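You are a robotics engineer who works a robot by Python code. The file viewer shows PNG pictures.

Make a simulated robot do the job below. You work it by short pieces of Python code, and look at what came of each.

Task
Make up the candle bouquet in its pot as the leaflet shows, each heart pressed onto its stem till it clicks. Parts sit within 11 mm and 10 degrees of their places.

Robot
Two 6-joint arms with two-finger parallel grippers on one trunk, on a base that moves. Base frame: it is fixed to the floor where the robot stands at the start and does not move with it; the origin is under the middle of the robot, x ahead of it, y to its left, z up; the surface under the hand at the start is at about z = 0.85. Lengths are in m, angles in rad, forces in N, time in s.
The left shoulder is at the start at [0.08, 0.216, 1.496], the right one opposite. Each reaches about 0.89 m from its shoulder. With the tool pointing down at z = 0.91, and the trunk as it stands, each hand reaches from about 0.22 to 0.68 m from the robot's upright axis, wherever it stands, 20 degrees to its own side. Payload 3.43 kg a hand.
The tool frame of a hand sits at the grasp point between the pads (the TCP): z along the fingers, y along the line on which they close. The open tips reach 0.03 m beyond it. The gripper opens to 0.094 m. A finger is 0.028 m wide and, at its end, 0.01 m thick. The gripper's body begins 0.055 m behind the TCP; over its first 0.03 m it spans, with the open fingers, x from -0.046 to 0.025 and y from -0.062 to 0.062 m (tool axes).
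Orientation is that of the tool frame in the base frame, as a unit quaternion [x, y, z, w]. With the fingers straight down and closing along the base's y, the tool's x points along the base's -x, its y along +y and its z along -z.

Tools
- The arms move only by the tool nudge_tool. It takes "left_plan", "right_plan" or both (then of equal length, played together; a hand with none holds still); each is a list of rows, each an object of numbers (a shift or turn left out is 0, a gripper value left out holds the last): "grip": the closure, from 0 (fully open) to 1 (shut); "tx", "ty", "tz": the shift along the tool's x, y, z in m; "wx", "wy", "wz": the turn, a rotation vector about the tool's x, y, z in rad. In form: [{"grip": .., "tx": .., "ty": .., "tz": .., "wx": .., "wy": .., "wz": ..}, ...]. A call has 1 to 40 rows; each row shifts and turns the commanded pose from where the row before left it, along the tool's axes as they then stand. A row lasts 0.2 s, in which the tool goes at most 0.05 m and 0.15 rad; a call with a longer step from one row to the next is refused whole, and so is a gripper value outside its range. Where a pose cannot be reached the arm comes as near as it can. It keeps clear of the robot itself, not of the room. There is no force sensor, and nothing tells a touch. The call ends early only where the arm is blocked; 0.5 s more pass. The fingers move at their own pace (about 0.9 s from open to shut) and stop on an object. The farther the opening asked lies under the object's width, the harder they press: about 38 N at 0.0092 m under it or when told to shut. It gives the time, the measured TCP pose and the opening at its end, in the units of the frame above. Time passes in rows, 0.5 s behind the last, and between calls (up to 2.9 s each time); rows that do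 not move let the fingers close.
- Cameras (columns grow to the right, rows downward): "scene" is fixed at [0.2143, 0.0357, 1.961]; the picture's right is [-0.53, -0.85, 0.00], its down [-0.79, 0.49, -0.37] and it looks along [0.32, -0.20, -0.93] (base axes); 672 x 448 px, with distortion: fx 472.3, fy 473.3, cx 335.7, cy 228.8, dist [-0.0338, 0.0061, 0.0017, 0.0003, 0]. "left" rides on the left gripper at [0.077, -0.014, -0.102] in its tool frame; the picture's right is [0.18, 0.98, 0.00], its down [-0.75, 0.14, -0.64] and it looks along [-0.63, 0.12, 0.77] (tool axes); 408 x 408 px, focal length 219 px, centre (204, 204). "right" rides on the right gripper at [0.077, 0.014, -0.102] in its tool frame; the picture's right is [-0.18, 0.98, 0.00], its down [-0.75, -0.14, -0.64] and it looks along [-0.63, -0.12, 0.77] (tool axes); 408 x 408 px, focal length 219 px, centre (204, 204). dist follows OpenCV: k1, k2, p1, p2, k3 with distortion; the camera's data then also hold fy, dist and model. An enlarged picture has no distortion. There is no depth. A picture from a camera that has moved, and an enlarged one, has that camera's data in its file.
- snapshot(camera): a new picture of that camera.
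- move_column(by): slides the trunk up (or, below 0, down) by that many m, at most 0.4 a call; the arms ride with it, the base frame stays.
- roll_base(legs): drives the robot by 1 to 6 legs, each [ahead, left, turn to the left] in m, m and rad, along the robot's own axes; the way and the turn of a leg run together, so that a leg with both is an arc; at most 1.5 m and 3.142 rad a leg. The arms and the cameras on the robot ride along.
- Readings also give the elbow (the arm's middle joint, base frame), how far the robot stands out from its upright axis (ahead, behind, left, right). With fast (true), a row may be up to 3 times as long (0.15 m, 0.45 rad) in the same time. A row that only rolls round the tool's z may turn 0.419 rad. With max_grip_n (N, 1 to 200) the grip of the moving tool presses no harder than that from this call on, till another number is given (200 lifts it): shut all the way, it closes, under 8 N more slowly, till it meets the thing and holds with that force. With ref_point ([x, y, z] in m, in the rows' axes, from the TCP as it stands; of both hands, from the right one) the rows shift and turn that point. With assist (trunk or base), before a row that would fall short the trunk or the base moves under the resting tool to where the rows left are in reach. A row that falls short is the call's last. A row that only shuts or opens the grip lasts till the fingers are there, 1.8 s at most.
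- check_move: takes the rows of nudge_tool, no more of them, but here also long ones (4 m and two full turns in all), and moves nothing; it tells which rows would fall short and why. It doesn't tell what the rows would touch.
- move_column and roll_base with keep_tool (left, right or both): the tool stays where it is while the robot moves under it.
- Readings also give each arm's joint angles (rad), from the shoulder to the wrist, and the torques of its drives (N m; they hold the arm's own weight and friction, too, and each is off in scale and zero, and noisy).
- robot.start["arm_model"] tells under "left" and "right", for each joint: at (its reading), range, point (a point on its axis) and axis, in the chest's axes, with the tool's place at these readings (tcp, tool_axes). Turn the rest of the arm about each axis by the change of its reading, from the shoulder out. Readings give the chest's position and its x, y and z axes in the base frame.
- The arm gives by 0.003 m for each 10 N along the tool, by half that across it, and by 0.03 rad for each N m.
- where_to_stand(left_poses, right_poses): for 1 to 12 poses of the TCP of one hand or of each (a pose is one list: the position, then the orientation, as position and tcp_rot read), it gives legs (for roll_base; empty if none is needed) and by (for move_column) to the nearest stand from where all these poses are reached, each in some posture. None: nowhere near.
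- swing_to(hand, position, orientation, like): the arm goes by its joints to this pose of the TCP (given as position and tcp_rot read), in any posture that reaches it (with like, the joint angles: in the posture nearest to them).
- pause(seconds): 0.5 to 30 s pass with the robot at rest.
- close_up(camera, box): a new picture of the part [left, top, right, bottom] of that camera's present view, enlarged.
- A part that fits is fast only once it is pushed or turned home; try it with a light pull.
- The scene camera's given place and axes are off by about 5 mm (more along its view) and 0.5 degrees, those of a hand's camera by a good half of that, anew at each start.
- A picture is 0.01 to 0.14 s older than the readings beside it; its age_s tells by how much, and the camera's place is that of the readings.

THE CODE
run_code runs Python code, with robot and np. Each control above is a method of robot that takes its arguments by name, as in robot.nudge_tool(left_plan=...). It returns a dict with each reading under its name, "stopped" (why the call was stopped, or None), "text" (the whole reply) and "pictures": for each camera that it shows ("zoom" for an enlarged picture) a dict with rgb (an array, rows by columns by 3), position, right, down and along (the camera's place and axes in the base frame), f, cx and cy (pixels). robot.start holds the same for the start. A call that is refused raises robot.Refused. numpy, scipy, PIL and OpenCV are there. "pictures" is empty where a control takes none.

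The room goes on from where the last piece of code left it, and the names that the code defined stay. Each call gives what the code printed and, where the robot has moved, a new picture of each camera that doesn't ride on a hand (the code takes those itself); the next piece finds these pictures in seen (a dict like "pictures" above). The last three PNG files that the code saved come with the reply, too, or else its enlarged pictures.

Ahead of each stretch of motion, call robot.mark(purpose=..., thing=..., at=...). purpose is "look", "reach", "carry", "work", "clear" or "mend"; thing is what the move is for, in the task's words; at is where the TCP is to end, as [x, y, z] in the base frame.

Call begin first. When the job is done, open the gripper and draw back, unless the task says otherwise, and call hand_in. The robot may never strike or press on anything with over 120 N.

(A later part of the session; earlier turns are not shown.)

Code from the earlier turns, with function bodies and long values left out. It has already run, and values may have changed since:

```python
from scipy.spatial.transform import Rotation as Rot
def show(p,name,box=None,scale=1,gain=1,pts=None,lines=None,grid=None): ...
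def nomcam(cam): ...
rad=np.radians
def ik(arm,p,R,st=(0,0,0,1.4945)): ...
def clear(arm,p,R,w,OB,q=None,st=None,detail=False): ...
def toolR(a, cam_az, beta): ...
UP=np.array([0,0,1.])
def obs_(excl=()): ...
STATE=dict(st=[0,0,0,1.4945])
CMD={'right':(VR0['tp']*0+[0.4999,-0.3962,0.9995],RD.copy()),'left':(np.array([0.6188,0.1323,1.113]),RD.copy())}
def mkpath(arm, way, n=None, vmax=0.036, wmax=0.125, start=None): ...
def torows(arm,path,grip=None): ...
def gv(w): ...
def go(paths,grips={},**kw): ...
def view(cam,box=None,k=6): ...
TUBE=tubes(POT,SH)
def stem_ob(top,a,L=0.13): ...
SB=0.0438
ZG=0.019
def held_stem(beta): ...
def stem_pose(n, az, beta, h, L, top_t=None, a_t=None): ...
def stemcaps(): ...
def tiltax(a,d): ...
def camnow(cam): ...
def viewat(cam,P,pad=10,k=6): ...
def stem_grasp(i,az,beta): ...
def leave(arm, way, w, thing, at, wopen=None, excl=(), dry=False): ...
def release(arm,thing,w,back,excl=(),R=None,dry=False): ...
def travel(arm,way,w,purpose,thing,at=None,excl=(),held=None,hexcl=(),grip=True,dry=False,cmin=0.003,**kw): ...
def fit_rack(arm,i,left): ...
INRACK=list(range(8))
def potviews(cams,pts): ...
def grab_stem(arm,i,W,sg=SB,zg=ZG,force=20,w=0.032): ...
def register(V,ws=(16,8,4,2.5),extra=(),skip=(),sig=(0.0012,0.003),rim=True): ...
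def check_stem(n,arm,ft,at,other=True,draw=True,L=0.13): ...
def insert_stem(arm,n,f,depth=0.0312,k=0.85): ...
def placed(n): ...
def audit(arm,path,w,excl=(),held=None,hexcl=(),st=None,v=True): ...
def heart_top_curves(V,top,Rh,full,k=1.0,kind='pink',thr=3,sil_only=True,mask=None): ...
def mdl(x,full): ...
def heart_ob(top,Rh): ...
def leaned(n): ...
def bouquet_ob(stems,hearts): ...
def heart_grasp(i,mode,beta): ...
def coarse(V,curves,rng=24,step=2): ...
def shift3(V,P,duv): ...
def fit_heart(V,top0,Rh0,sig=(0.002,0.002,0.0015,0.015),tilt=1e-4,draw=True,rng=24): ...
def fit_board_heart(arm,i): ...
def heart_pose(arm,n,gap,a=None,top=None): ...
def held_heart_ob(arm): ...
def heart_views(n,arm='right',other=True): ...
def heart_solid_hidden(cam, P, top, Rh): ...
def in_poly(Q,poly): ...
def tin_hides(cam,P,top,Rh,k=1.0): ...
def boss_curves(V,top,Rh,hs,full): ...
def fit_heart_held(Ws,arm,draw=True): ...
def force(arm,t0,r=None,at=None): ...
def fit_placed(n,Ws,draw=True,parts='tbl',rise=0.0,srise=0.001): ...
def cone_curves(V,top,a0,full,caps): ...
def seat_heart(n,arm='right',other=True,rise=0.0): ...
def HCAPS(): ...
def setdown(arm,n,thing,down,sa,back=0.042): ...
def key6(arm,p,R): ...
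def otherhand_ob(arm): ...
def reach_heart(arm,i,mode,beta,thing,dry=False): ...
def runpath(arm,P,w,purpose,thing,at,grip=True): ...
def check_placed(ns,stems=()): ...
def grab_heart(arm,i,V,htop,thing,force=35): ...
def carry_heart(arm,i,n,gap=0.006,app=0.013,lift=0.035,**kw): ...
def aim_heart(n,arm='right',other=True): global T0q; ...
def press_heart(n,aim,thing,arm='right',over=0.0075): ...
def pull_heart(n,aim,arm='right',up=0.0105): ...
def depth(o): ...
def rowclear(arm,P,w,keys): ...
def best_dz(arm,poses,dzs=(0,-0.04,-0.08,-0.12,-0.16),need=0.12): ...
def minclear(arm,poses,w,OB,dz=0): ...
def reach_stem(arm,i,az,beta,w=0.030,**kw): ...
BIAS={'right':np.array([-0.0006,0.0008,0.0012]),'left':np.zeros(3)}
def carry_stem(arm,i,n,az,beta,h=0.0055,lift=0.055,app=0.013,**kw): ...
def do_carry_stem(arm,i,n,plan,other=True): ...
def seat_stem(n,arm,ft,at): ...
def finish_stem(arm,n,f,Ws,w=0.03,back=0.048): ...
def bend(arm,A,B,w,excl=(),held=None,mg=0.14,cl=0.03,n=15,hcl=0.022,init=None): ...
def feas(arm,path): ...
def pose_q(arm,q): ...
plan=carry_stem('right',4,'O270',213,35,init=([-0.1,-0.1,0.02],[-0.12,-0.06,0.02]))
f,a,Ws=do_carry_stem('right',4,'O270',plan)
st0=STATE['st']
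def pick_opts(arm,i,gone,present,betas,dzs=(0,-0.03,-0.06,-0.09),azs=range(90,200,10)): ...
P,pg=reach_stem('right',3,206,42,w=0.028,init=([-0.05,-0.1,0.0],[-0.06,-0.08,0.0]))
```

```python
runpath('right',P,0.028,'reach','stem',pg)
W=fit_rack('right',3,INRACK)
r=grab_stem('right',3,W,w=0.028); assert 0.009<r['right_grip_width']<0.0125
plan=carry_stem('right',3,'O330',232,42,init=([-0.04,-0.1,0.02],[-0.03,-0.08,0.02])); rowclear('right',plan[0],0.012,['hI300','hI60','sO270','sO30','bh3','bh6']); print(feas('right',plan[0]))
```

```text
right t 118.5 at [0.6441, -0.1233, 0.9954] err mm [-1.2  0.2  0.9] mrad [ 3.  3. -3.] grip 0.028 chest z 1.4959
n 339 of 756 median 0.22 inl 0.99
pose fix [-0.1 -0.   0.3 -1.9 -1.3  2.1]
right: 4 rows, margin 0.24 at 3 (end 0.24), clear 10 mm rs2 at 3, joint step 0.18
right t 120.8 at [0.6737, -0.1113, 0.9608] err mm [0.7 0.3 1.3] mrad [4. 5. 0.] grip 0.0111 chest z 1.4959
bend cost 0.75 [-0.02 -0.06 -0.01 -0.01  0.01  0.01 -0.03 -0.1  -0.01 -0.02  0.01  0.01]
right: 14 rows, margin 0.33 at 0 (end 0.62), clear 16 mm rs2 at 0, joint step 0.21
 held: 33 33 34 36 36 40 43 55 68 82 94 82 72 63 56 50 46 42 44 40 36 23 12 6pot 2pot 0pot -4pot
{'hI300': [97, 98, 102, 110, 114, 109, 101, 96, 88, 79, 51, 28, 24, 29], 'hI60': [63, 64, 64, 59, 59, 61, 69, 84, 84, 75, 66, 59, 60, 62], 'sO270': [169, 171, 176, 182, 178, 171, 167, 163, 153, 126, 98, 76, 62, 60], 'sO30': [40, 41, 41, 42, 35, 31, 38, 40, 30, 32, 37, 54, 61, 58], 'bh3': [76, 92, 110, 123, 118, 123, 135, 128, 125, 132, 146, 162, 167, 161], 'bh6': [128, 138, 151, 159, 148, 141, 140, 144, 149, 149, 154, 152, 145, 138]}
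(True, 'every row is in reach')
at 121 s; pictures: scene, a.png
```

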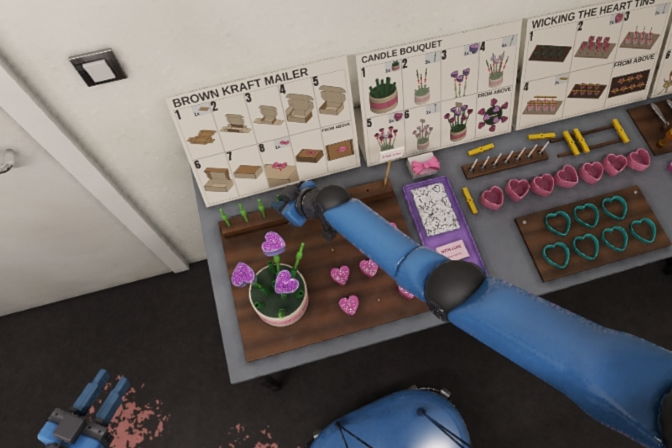

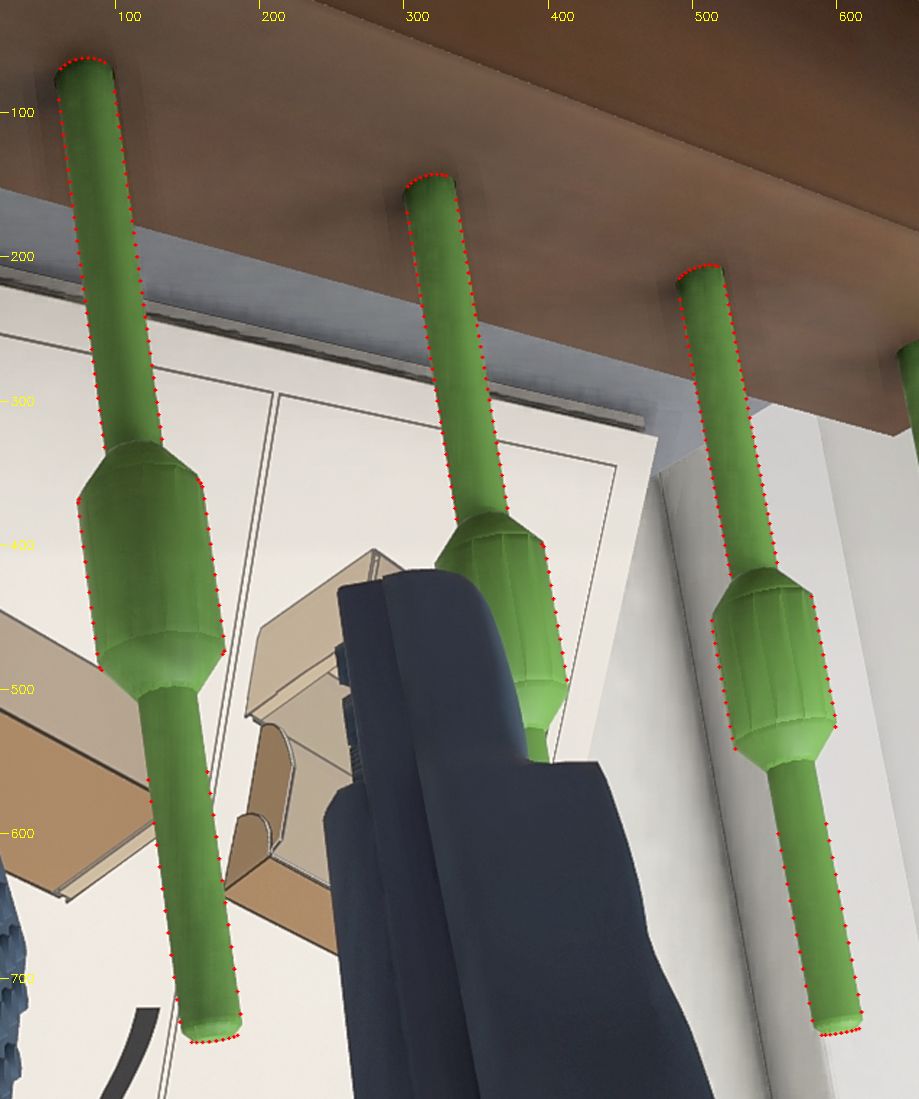

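```python
f,a,Ws=do_carry_stem('right',3,'O330',plan)
```

```text
right t 124.0 at [0.4297, -0.0692, 1.0722] err mm [-2.3 -0.5  1.3] mrad [ 5.  4. -3.] grip 0.0111 chest z 1.4959
n 515 of 1040 median 0.42 inl 0.9
right pose fix [ 0.4  0.7  1.9 -1.9  0.4  0.3]
n 498 of 920 median 0.27 inl 0.91
left pose fix [ 1.7 -1.   0.2  0.6 -0.4 -1.6]
n 116 of 176 median 0.27 inl 0.98
foot above mm 7.7 side [-0.98  1.41  0.09] angle [-0.13 -0.16 -0.06] sd [0.08 0.1  0.1  1.28 2.51] vs grip [-0.19 -0.16  0.59]
at 124 s; pictures: scene, a.png, b.png
```

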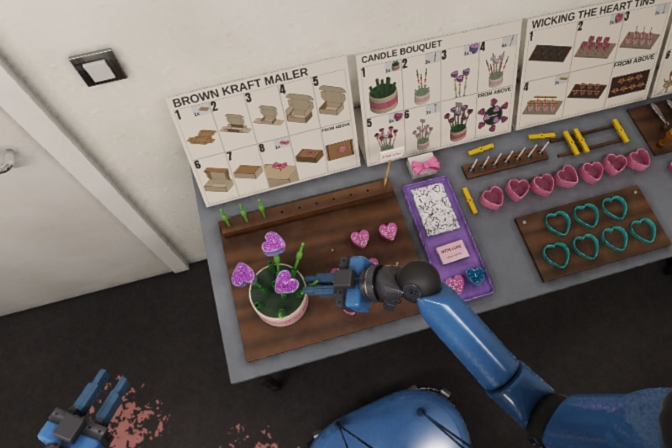

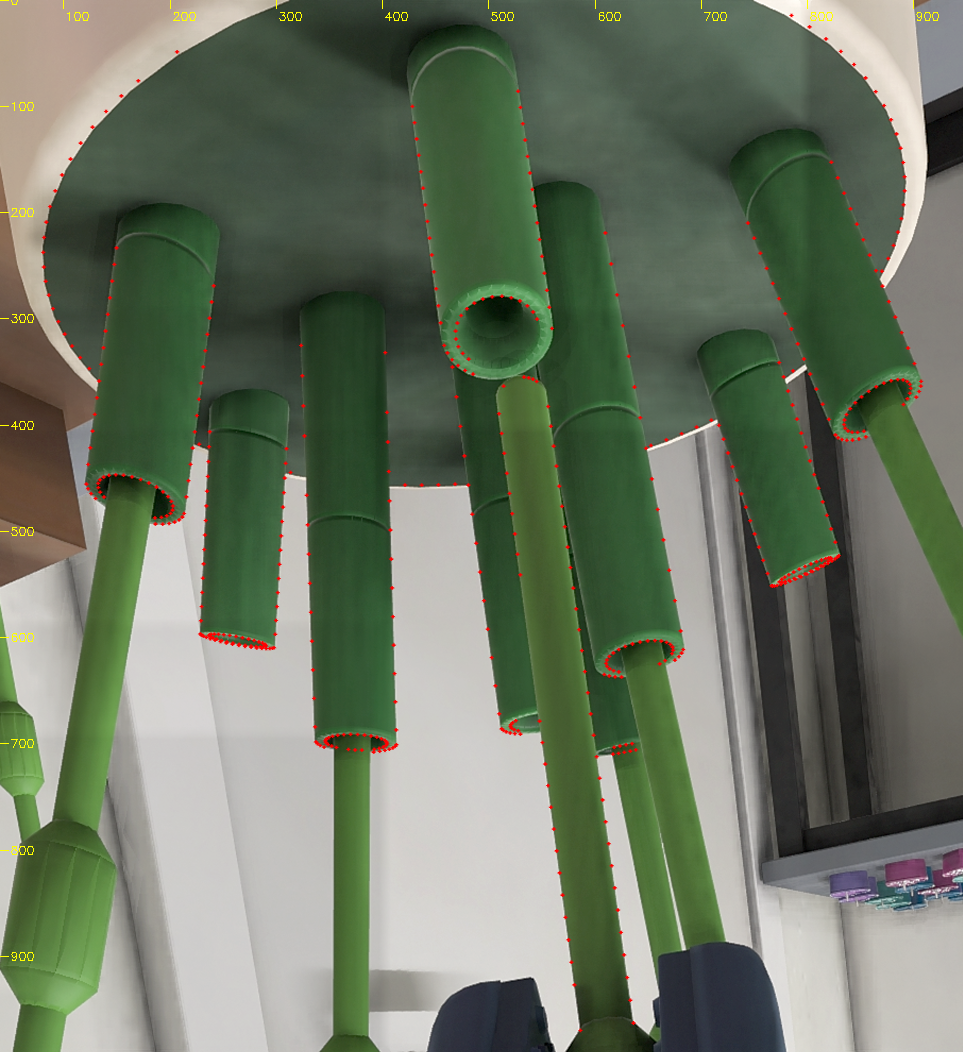

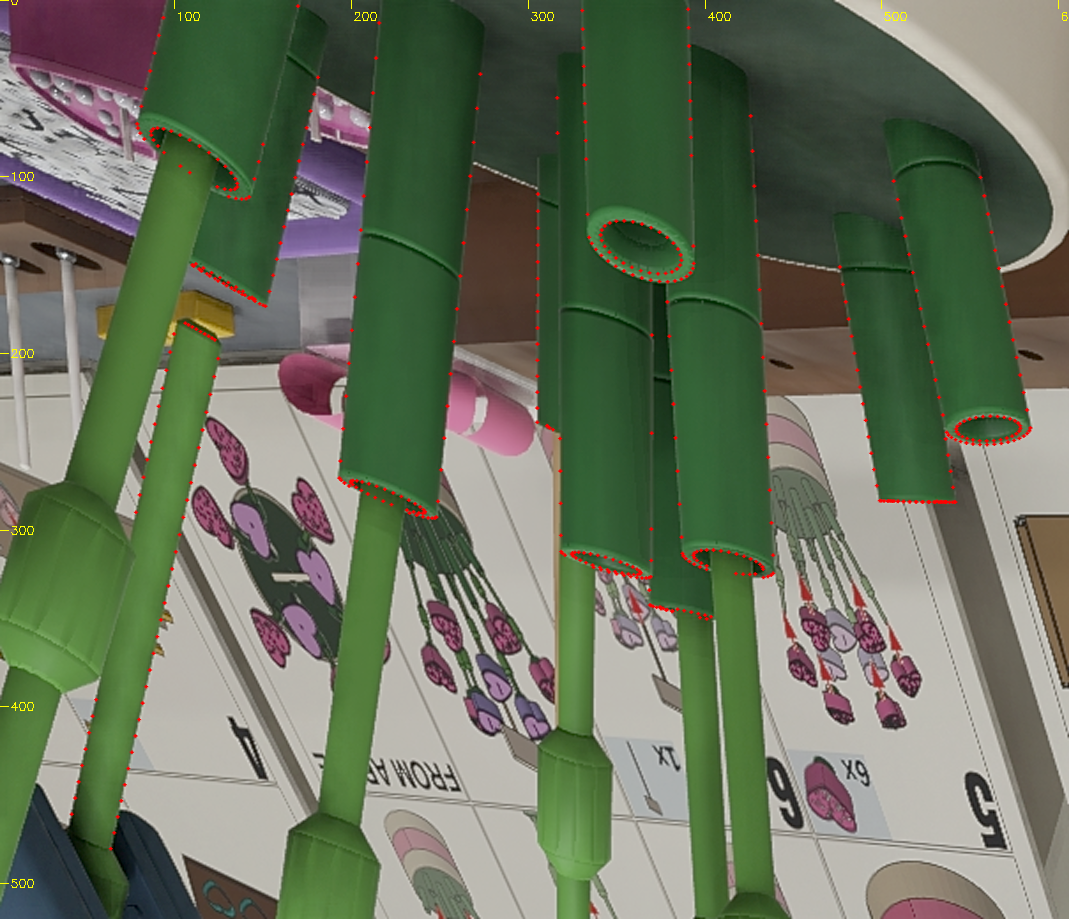

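```python
finish_stem('right','O330',f,Ws,w=0.028)
RO=toolR(UP,rad(236),rad(73)); pO=np.array([0.42,-0.47,1.065])-RO@nomcam('right')[0]; print(pO,ik('right',pO,RO,STATE['st']))
wayR=bend('right',CMD['right'],(pO,RO),0.04)+[(pO,RO)]
pg,Rg=stem_grasp(0,134,37); B=(pg-Rg[:,2]*0.068,Rg); wayL=bend('left',CMD['left'],B,0.03)+[(*B,0.02),(pg-Rg[:,2]*0.045,Rg)]
n_=max(len(mkpath('right',wayR)),len(mkpath('left',wayL))); PR=mkpath('right',wayR,n=n_); PL=mkpath('left',wayL,n=n_)
audit('right',PR,0.03); audit('left',PL,0.028); audit('left',[(pg,Rg),(pg+UP*0.03,Rg),(pg+UP*0.06,Rg)],0.028,excl=['rs0'])
print(robot.check_move(left_plan=torows('left',PL+[(pg,Rg)]),right_plan=torows('right',PR+[PR[-1]]))['text'])
for b in (35,37,40):
  for az in (90,95,100,105):
    T,a=TUBE['O150']; R=toolR(a,rad(az),rad(b)); p=T+a*(0.1-SB)-R[:,2]*ZG; print(b,az,end=' '); audit('left',[(p,R),(p+a*0.025,R),(p+a*0.05,R),(p-R[:,2]*0.048,R)],0.026)
```

```text
right t 125.7 at [0.439, -0.0628, 1.0368] err mm [-1.9 -0.7  2.8] mrad [ 8. -1.  0.] grip 0.011 chest z 1.496
torque change [-0.55 -0.15  0.21 -1.7  -0.28 -0.19 -0.04]
n 451 of 1040 median 0.4 inl 0.9
right pose fix [ 1.   0.8  2.3 -1.9 -0.6  0.6]
>> depth by hand pose 29.1 side [0.4 0.5 0.2]
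right: 4 rows, margin 0.61 at 0 (end 0.64), clear 6 mm sO330 at 0, joint step 0.06
right t 127.6 at [0.4144, -0.0935, 1.0589] err mm [-0.6  0.4 -0. ] mrad [ 8. -1.  0.] grip 0.0282 chest z 1.4963
[ 0.4987 -0.3783  1.1088] (array([ 0.4661,  0.3251,  0.    ,  1.3734,  1.2777, -1.6188, -1.4518]), np.float64(0.3882932462197659))
bend cost 0.09 [-0.03 -0.03 -0.01 -0.    0.01  0.01 -0.   -0.   -0.   -0.    0.    0.  ]
bend cost 0.0 [-0. -0. -0.  0.  0.  0. -0. -0. -0.  0.  0.  0.]
right: 14 rows, margin 0.39 at 13 (end 0.39), clear 15 mm sO330 at 0, joint step 0.10
left: 14 rows, margin 0.19 at 0 (end 0.69), clear 14 mm rs0 at 13, joint step 0.14
left: 3 rows, margin 0.27 at 0 (end 0.65), clear 9 mm rs1 at 0, joint step 0.23
every row is in reach
35 90 left: 4 rows, margin 0.07 at 3 (end 0.07), clear 14 mm hI180 at 2, joint step 0.07
35 95 left: 4 rows, margin 0.09 at 3 (end 0.09), clear 13 mm hI180 at 0, joint step 0.07
35 100 left: 4 rows, margin 0.11 at 3 (end 0.11), clear 8 mm hI180 at 0, joint step 0.06
35 105 left: 4 rows, margin 0.14 at 3 (end 0.14), clear 4 mm hI180 at 0, joint step 0.06
37 90 left: 4 rows, margin 0.08 at 3 (end 0.08), clear 15 mm hI180 at 2, joint step 0.08
37 95 left: 4 rows, margin 0.10 at 3 (end 0.10), clear 14 mm hI180 at 2, joint step 0.07
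37 100 left: 4 rows, margin 0.13 at 3 (end 0.13), clear 11 mm hI180 at 0, joint step 0.07
37 105 left: 4 rows, margin 0.15 at 3 (end 0.15), clear 6 mm hI180 at 0, joint step 0.06
40 90 left: 4 rows, margin 0.09 at 3 (end 0.09), clear 15 mm hI180 at 2, joint step 0.09
40 95 left: 4 rows, margin 0.12 at 3 (end 0.12), clear 14 mm hI180 at 2, joint step 0.08
40 100 left: 4 rows, margin 0.14 at 3 (end 0.14), clear 13 mm hI180 at 2, joint step 0.07
40 105 left: 4 rows, margin 0.17 at 3 (end 0.17), clear 9 mm hI180 at 0, joint step 0.07
at 128 s; pictures: scene, c.png
```

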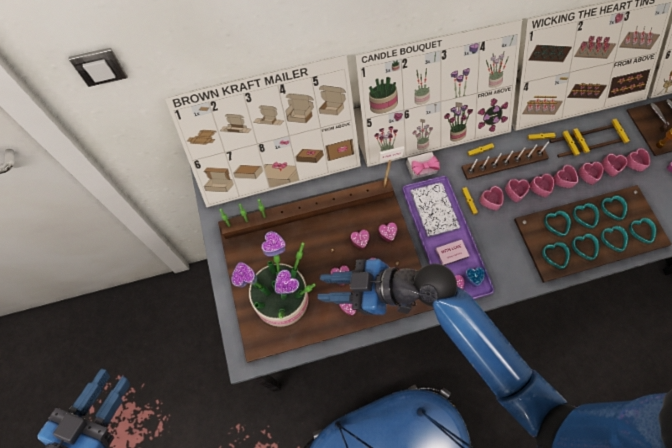

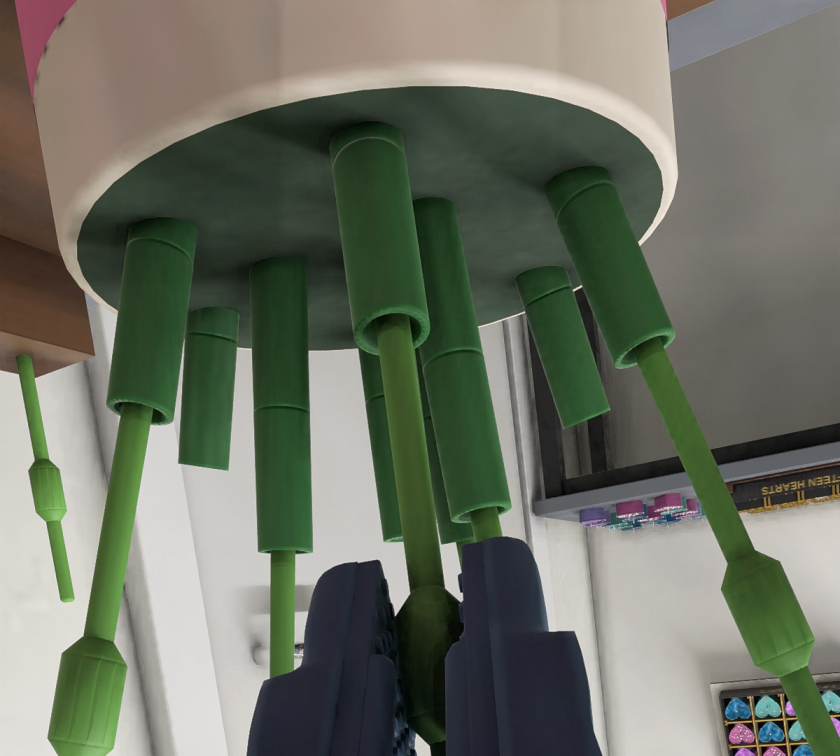

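```python
robot.mark(purpose='reach',thing='stem',at=pg.tolist())
r=go({'right':PR,'left':PL},{'right':[gv(0.028)]*5+[gv(0.057)]*9,'left':gv(0.028)})
W=fit_rack('left',0,INRACK)
```

```text
right t 130.8 at [0.4974, -0.3781, 1.1091] err mm [-1.3  0.2  0.3] mrad [ 4.  1. -3.] grip 0.0571 chest z 1.4963
left t 130.8 at [0.6904, 0.0498, 0.9997] err mm [-2.7 -1.5  1.6] mrad [-0. -5. -5.] grip 0.0281 chest z 1.4963
n 344 of 756 median 0.24 inl 0.99
pose fix [ 0.6 -0.7  1.2  1.6 -0.4 -1.7]
at 131 s; pictures: scene, a.png
```

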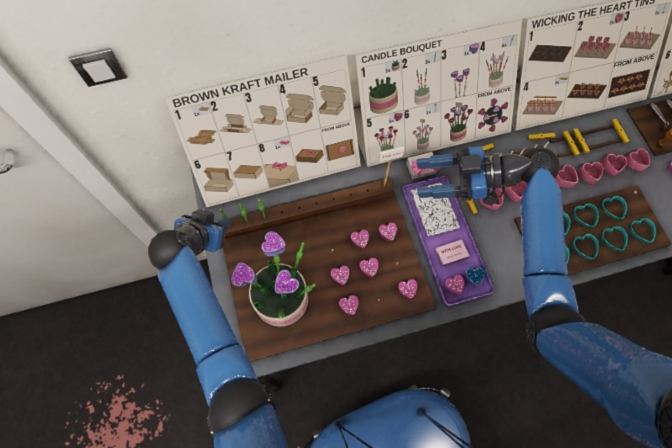

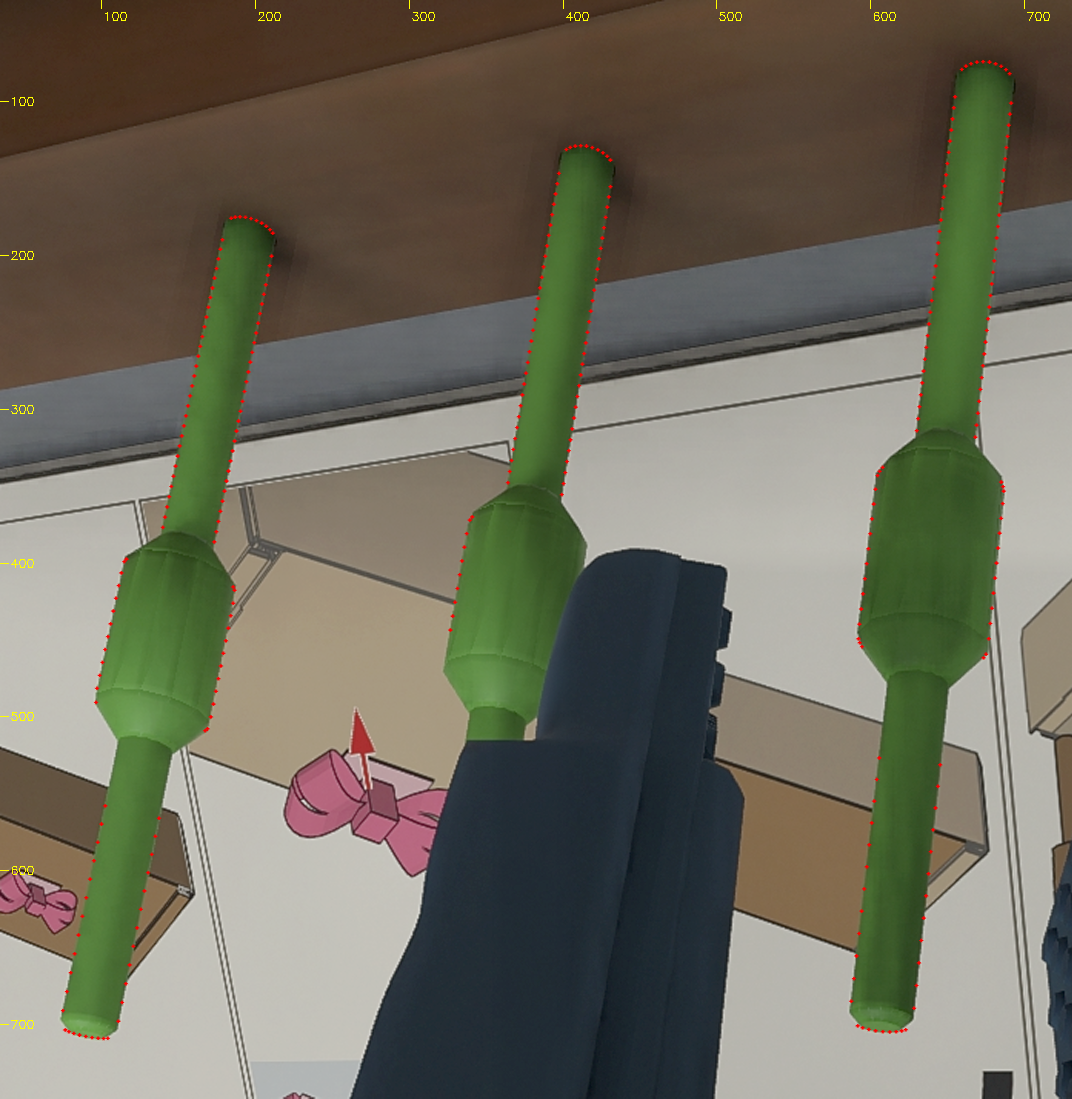

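```python
print(BIAS)
r=grab_stem('left',0,W,w=0.028)
V=view('left',[100,40,320,260]); show(V,'b.png',gain=1.3)
print(np.array(W['tp'])-np.array(V['tp']))
```

```text
{'right': array([-0.0006,  0.0008,  0.0012]), 'left': array([0., 0., 0.])}
left: 4 rows, margin 0.16 at 3 (end 0.16), clear 12 mm rs1 at 3, joint step 0.18
left t 133.2 at [0.7122, 0.0303, 0.9611] err mm [-3.5 -2.5  1.2] mrad [-1. -0. -6.] grip 0.0108 chest z 1.4963
[-0.0222  0.0192  0.0392]
at 133 s; pictures: scene, b.png
```

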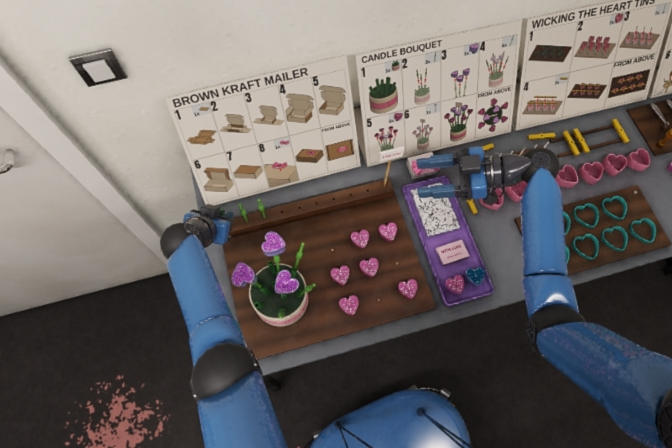

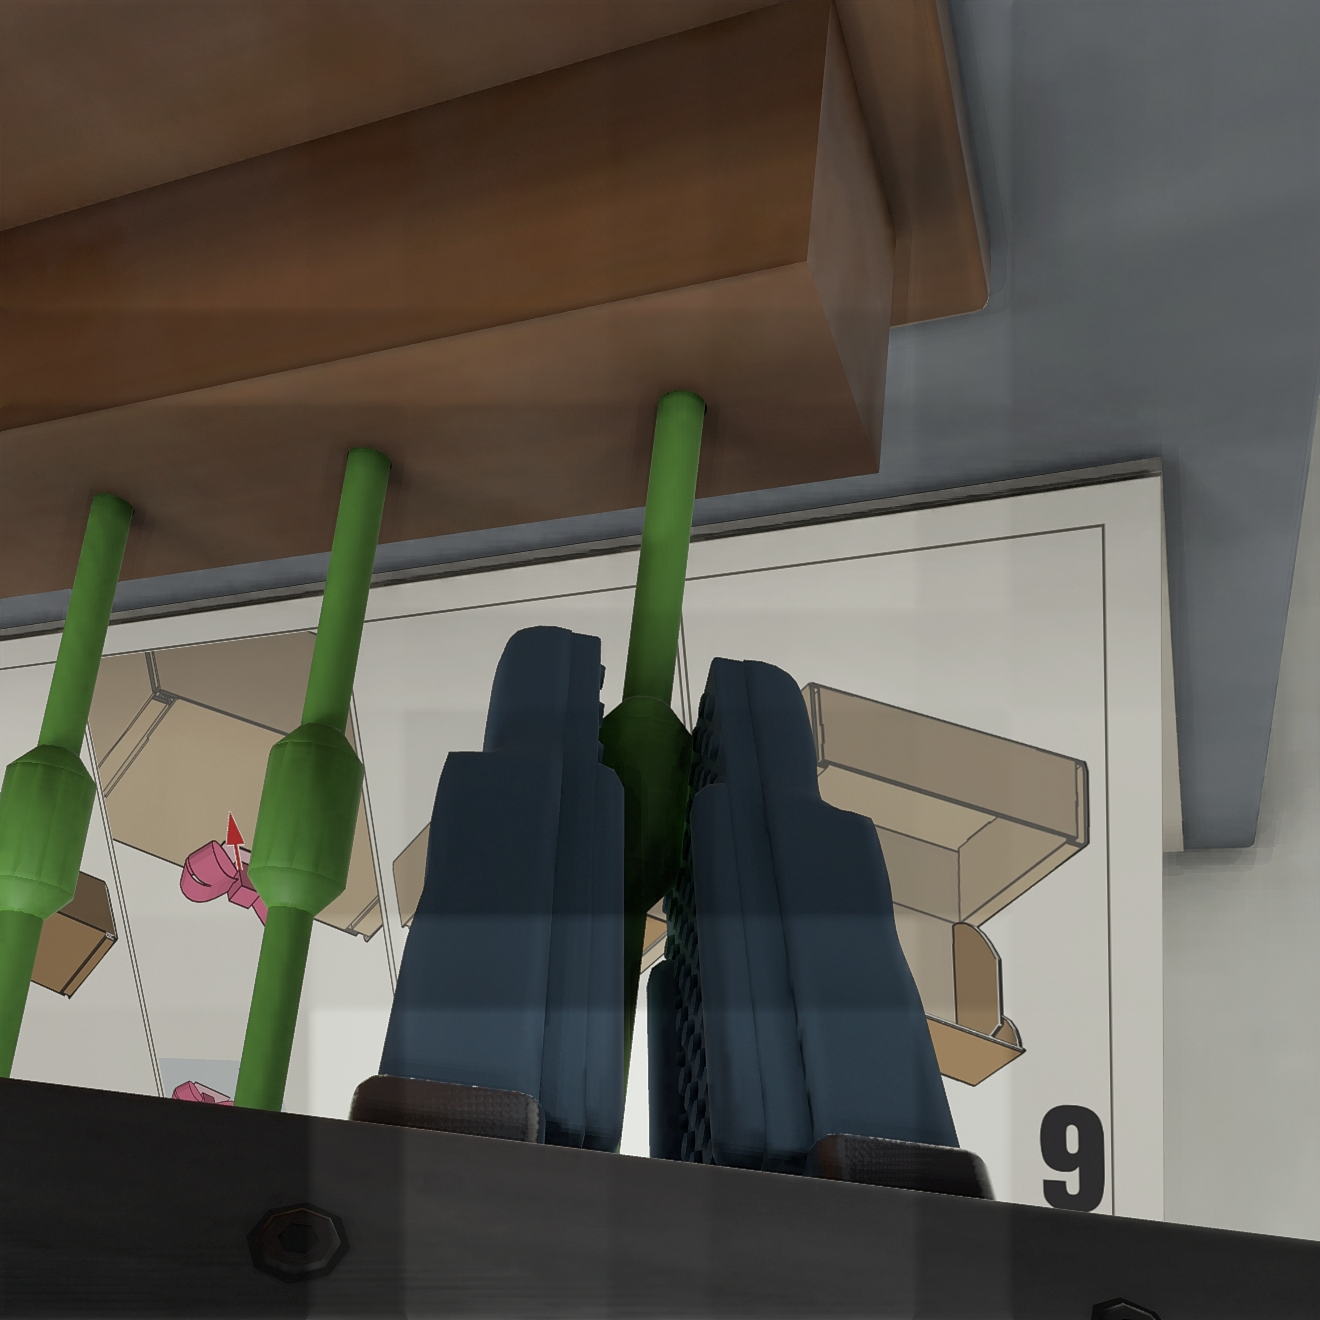

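```python
dR=Rot.from_rotvec([0,-0.002,-0.005]).as_matrix()
CMD['left']=(CMD['left'][0]+np.array([-0.0031,-0.002,0.0013]),dR@CMD['left'][1])
plan=carry_stem('left',0,'O150',98,37)
print(feas('left',plan[0]))
print(np.array([p for p,_ in plan[0]]).round(3))
```

```text
bend cost 0.05 [ 0.    0.02  0.02 -0.   -0.    0.    0.01  0.    0.01 -0.   -0.01 -0.  ]
left: 11 rows, margin 0.14 at 9 (end 0.15), clear 16 mm rs1 at 0, joint step 0.18
 held: 31 31 32 34 34 35 37 43 53 63 75 75 64 53 38 25 14 8pot 4pot 0pot -3pot
(True, 'every row is in reach')
[[0.713 0.031 0.969]
 [0.713 0.031 0.988]
 [0.713 0.031 1.008]
 [0.705 0.036 1.03 ]
 [0.68  0.049 1.048]
 [0.654 0.059 1.061]
 [0.628 0.065 1.072]
 [0.601 0.071 1.08 ]
 [0.576 0.075 1.085]
 [0.563 0.076 1.082]
 [0.561 0.075 1.075]]
at 133 s; pictures: scene
```

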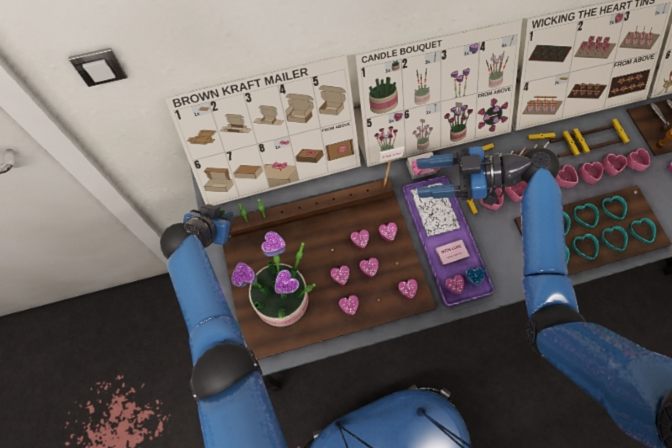

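```python
f,a,Ws=do_carry_stem('left',0,'O150',plan,other=True)
```

```text
left t 135.9 at [0.5608, 0.0735, 1.0731] err mm [-0.6 -1.1 -1.7] mrad [0. 4. 9.] grip 0.0107 chest z 1.4963
n 435 of 1040 median 0.54 inl 0.9
left pose fix [ 1.  -0.1  0.7 -0.8 -0.8 -1.3]
n 438 of 920 median 0.28 inl 0.95
right pose fix [0.8 1.8 0.7 0.7 1.3 0.6]
n 64 of 176 median 0.51 inl 0.97
foot above mm 6.5 side [-1.72 -1.1   0.61] angle [ 0.23  0.09 -0.07] sd [0.07 0.54 0.39 4.35 6.66] vs grip [0.29 0.04 0.51]
at 136 s; pictures: scene, a.png, b.png
```

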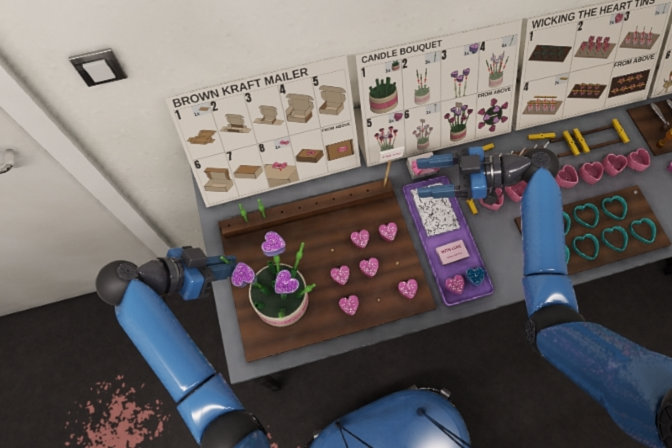

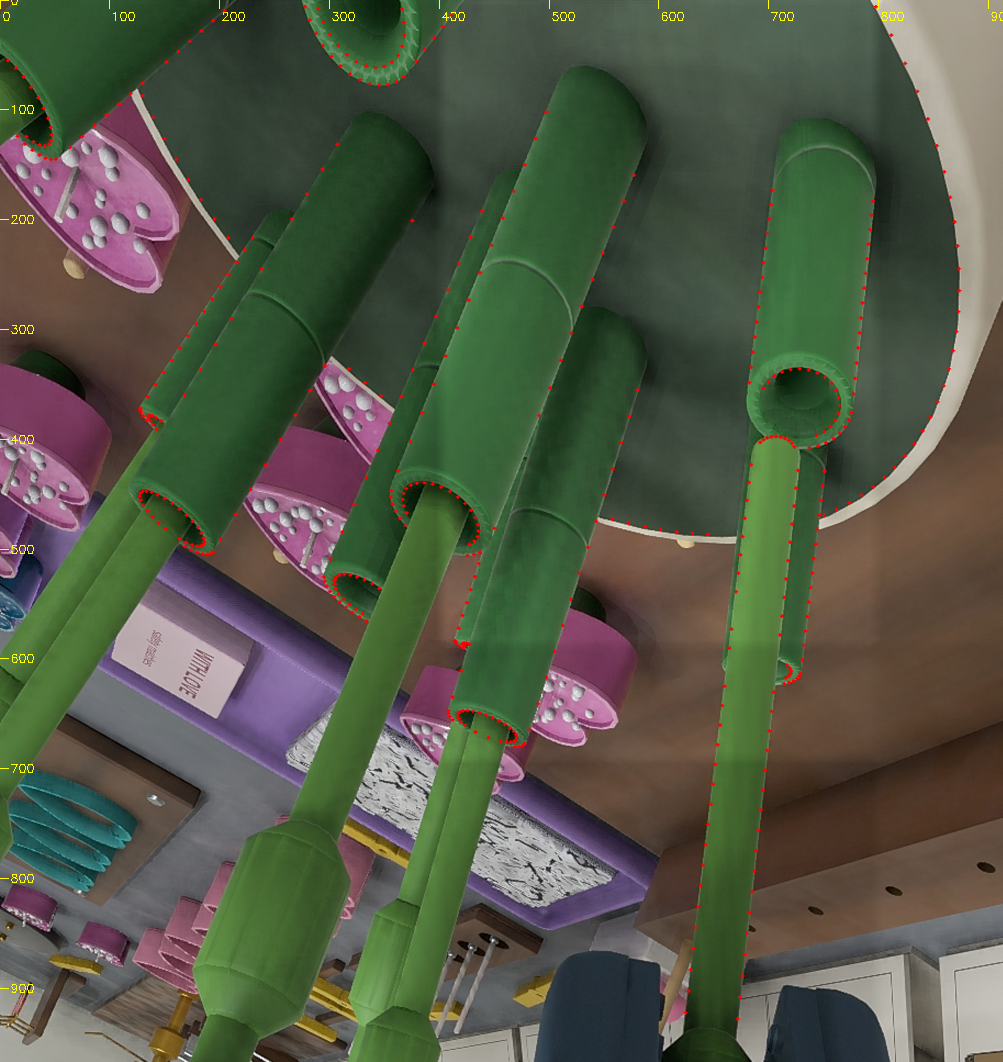

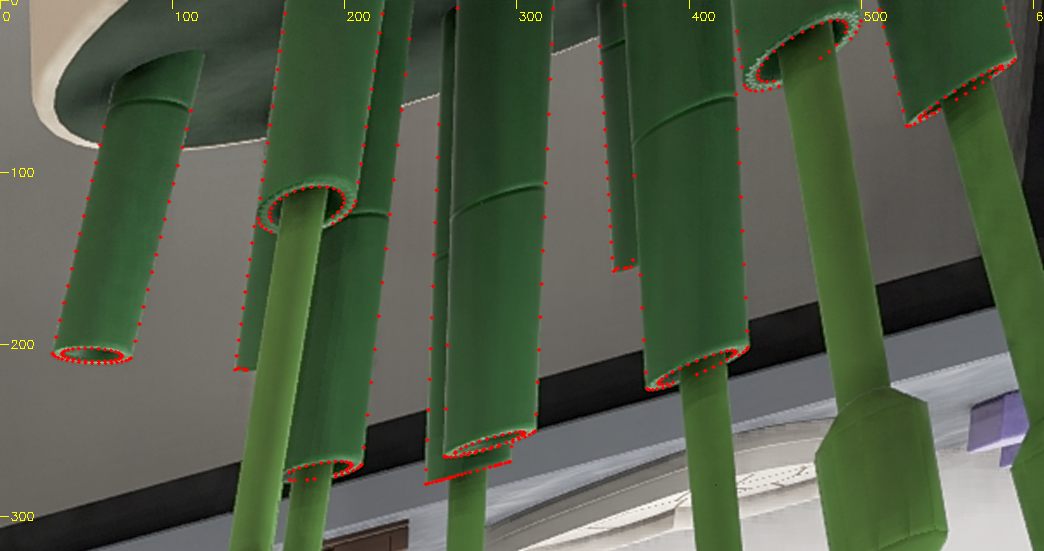

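```python
finish_stem('left','O150',f,Ws,w=0.026)
P,pg=reach_stem('left',1,130,31,w=0.026)
print(feas('left',P)); print(np.array([p for p,_ in P]).round(3))
```

```text
left t 137.4 at [0.5551, 0.0673, 1.0396] err mm [ 0.  -0.6  1. ] mrad [-1.  4.  6.] grip 0.0108 chest z 1.4964
torque change [ 0.11 -2.38 -0.42 -0.21 -0.27 -0.14 -0.02]
n 441 of 1040 median 0.57 inl 0.8
left pose fix [ 0.8 -0.2  1.1  1.1 -1.5  0.9]
>> depth by hand pose 29.4 side [ 0.7  0.2 -0.2]
left: 4 rows, margin 0.12 at 3 (end 0.12), clear 5 mm sO150 at 0, joint step 0.04
left t 139.1 at [0.5569, 0.1036, 1.0703] err mm [-0.9 -0.3 -0. ] mrad [-1.  2.  9.] grip 0.026 chest z 1.4963
bend cost 0.81 [-0.01  0.11 -0.02  0.02  0.03 -0.04  0.05  0.03  0.   -0.01  0.05 -0.02]
left: 9 rows, margin 0.13 at 0 (end 0.64), clear 12 mm rs1 at 8, joint step 0.14
(True, 'every row is in reach')
[[0.562 0.11  1.067]
 [0.574 0.125 1.058]
 [0.602 0.129 1.046]
 [0.631 0.111 1.039]
 [0.654 0.084 1.034]
 [0.671 0.053 1.029]
 [0.679 0.023 1.023]
 [0.684 0.009 1.009]
 [0.687 0.006 1.002]]
at 139 s; pictures: scene, c.png
```

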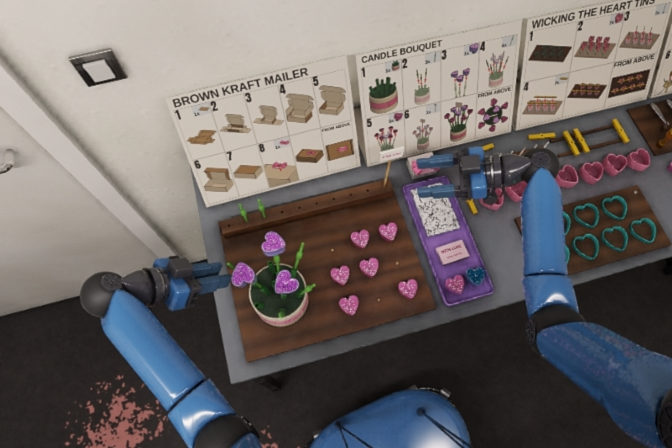

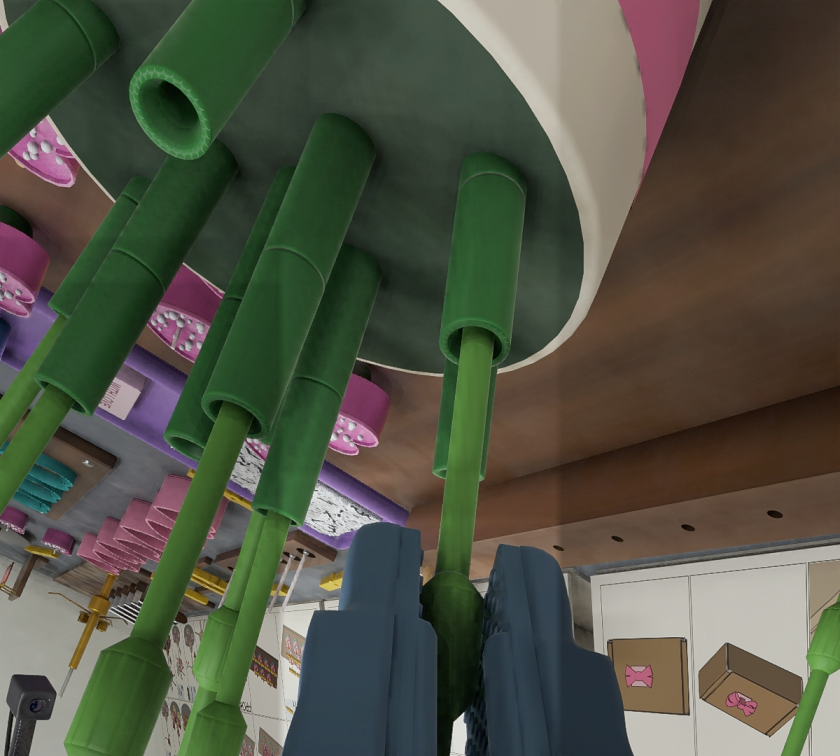

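```python
runpath('left',P,0.026,'reach','stem',pg)
W=fit_rack('left',1,INRACK)
```

```text
left t 141.3 at [0.6863, 0.0067, 1.0005] err mm [-0.4  0.7 -1.3] mrad [-3. -2.  5.] grip 0.026 chest z 1.4963
n 230 of 504 median 0.28 inl 0.99
pose fix [ 1.6  0.4 -0.2  1.4 -1.2 -0.5]
at 141 s; pictures: scene, a.png
```

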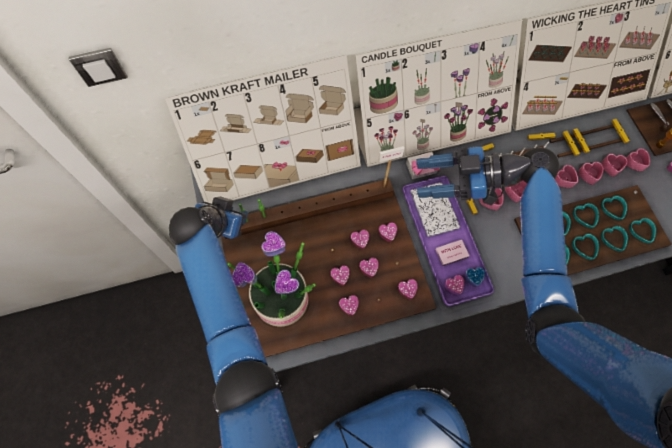

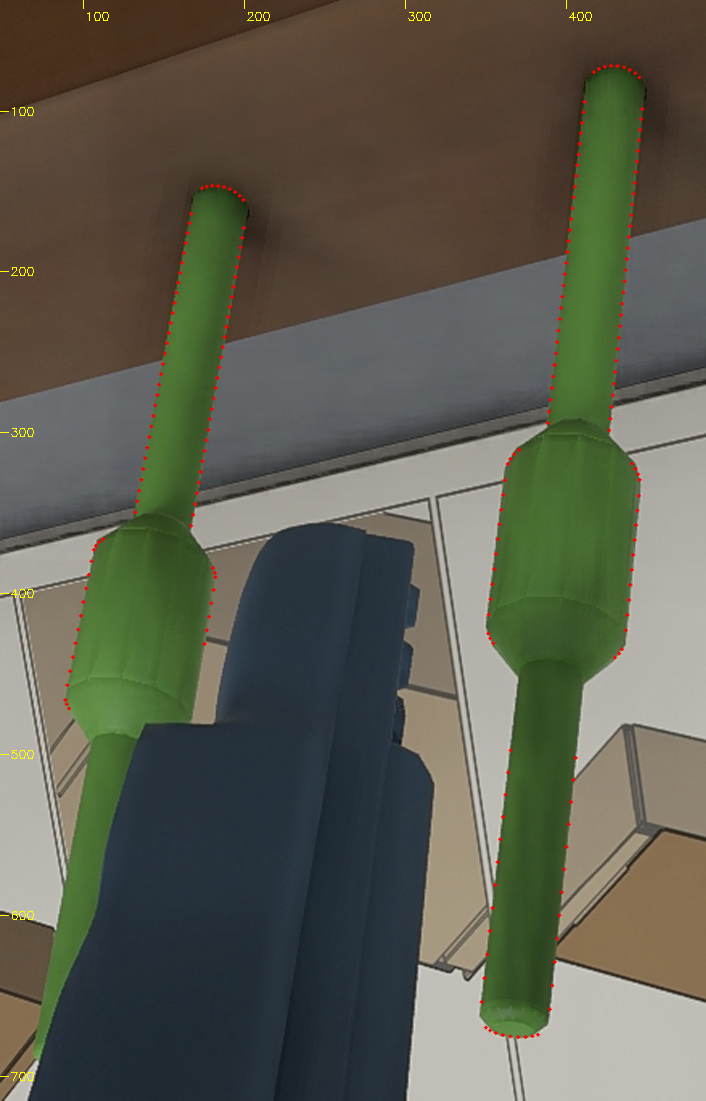

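```python
at=W['tR'].T@UP; top=np.array([0,0,ZG])+at*SB
for az in (55,60,65,70,75,80,85):
    out=[]
    for h,bk in ((0.0185,0),(0.0055,0),(-0.03,0),(-0.03,0.025),(-0.03,0.048)):
        p,R=stem_pose('O90',rad(az),rad(31),h,0.13,top,at); p=p-R[:,2]*bk
        q,m=ik('left',p,R,STATE['st']); c=clear('left',p,R,0.012 if h>0 else 0.026,obs_(['rs1']),q,STATE['st'])
        out.append((round(m,2),round(c*1000)))
    print(az,out)
```

```text
55 [(np.float64(-0.35), 15), (np.float64(-0.35), 18), (np.float64(-0.37), 15), (np.float64(-0.39), 25), (np.float64(-0.4), 36)]
60 [(np.float64(-0.3), 15), (np.float64(-0.31), 17), (np.float64(-0.33), 15), (np.float64(-0.34), 24), (np.float64(-0.35), 34)]
65 [(np.float64(0.1), 14), (np.float64(0.13), 15), (np.float64(0.17), 15), (np.float64(0.14), 23), (np.float64(0.06), 33)]
70 [(np.float64(0.08), 13), (np.float64(0.1), 14), (np.float64(0.18), 13), (np.float64(0.14), 22), (np.float64(0.11), 31)]
75 [(np.float64(0.07), 12), (np.float64(0.09), 13), (np.float64(0.16), 11), (np.float64(0.12), 21), (np.float64(0.08), 28)]
80 [(np.float64(0.07), 11), (np.float64(0.09), 12), (np.float64(0.16), 8), (np.float64(0.11), 16), (np.float64(0.07), 26)]
85 [(np.float64(0.08), 11), (np.float64(0.1), 12), (np.float64(0.16), 4), (np.float64(0.11), 10), (np.float64(0.06), 23)]
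at 141 s; pictures: none, as the robot has not moved
```

```python
r=grab_stem('left',1,W,w=0.026)
plan=carry_stem('left',1,'O90',72,31,app=0.011)
print(feas('left',plan[0]))
print(np.array([p for p,_ in plan[0]]).round(3))
```

```text
left: 4 rows, margin 0.19 at 3 (end 0.19), clear 7 mm hI180 at 3, joint step 0.16
left t 143.8 at [0.7022, -0.0113, 0.9647] err mm [0.5 1.6 0.8] mrad [-3. -2.  5.] grip 0.0108 chest z 1.4963
bend cost 0.06 [ 0.02  0.01  0.   -0.01  0.02 -0.04  0.02  0.    0.02 -0.   -0.01 -0.01]
left: 14 rows, margin 0.08 at 12 (end 0.10), clear 10 mm hI180 at 0, joint step 0.16
 held: 31 31 32 34 34 35 35 36 38 40 44 47 50 55 60 66 66 56 47 37 27 19 12 7pot 4pot 0pot -3pot
(True, 'every row is in reach')
[[ 0.702 -0.013  0.972]
 [ 0.702 -0.013  0.99 ]
 [ 0.702 -0.013  1.01 ]
 [ 0.699 -0.012  1.03 ]
 [ 0.692 -0.01   1.037]
 [ 0.683 -0.008  1.046]
 [ 0.673 -0.008  1.055]
 [ 0.661 -0.009  1.064]
 [ 0.647 -0.01   1.072]
 [ 0.632 -0.011  1.079]
 [ 0.616 -0.012  1.084]
 [ 0.601 -0.013  1.087]
 [ 0.591 -0.012  1.085]
 [ 0.588 -0.012  1.078]]
at 144 s; pictures: scene
```

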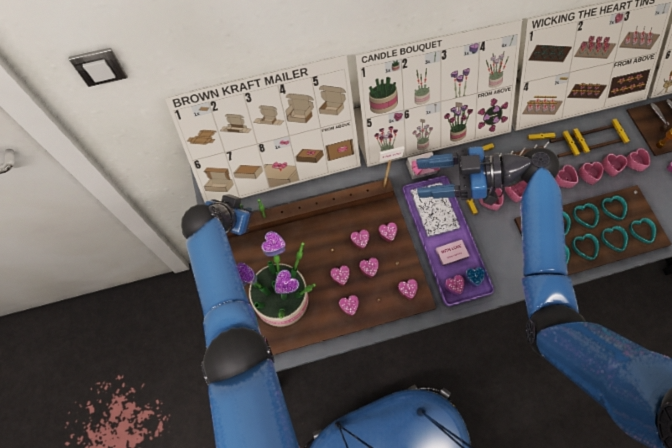

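```python
f,a,Ws=do_carry_stem('left',1,'O90',plan,other=True)
```

```text
left t 147.0 at [0.5882, -0.0104, 1.0782] err mm [-0.2  1.5  0.5] mrad [-2.  5.  6.] grip 0.0108 chest z 1.4963
n 404 of 1040 median 0.44 inl 0.94
left pose fix [-1.2 -1.   1.   1.6  1.6 -2.1]
n 432 of 920 median 0.3 inl 0.95
right pose fix [0.9 1.8 0.7 0.8 1.3 0.5]
n 134 of 176 median 0.4 inl 0.99
foot above mm 5.1 side [-1.73  0.43  0.55] angle [ 0.18 -0.05 -0.06] sd [0.08 0.12 0.13 1.41 6.62] vs grip [ 0.22  0.39 -0.85]
at 147 s; pictures: scene, a.png, b.png
```

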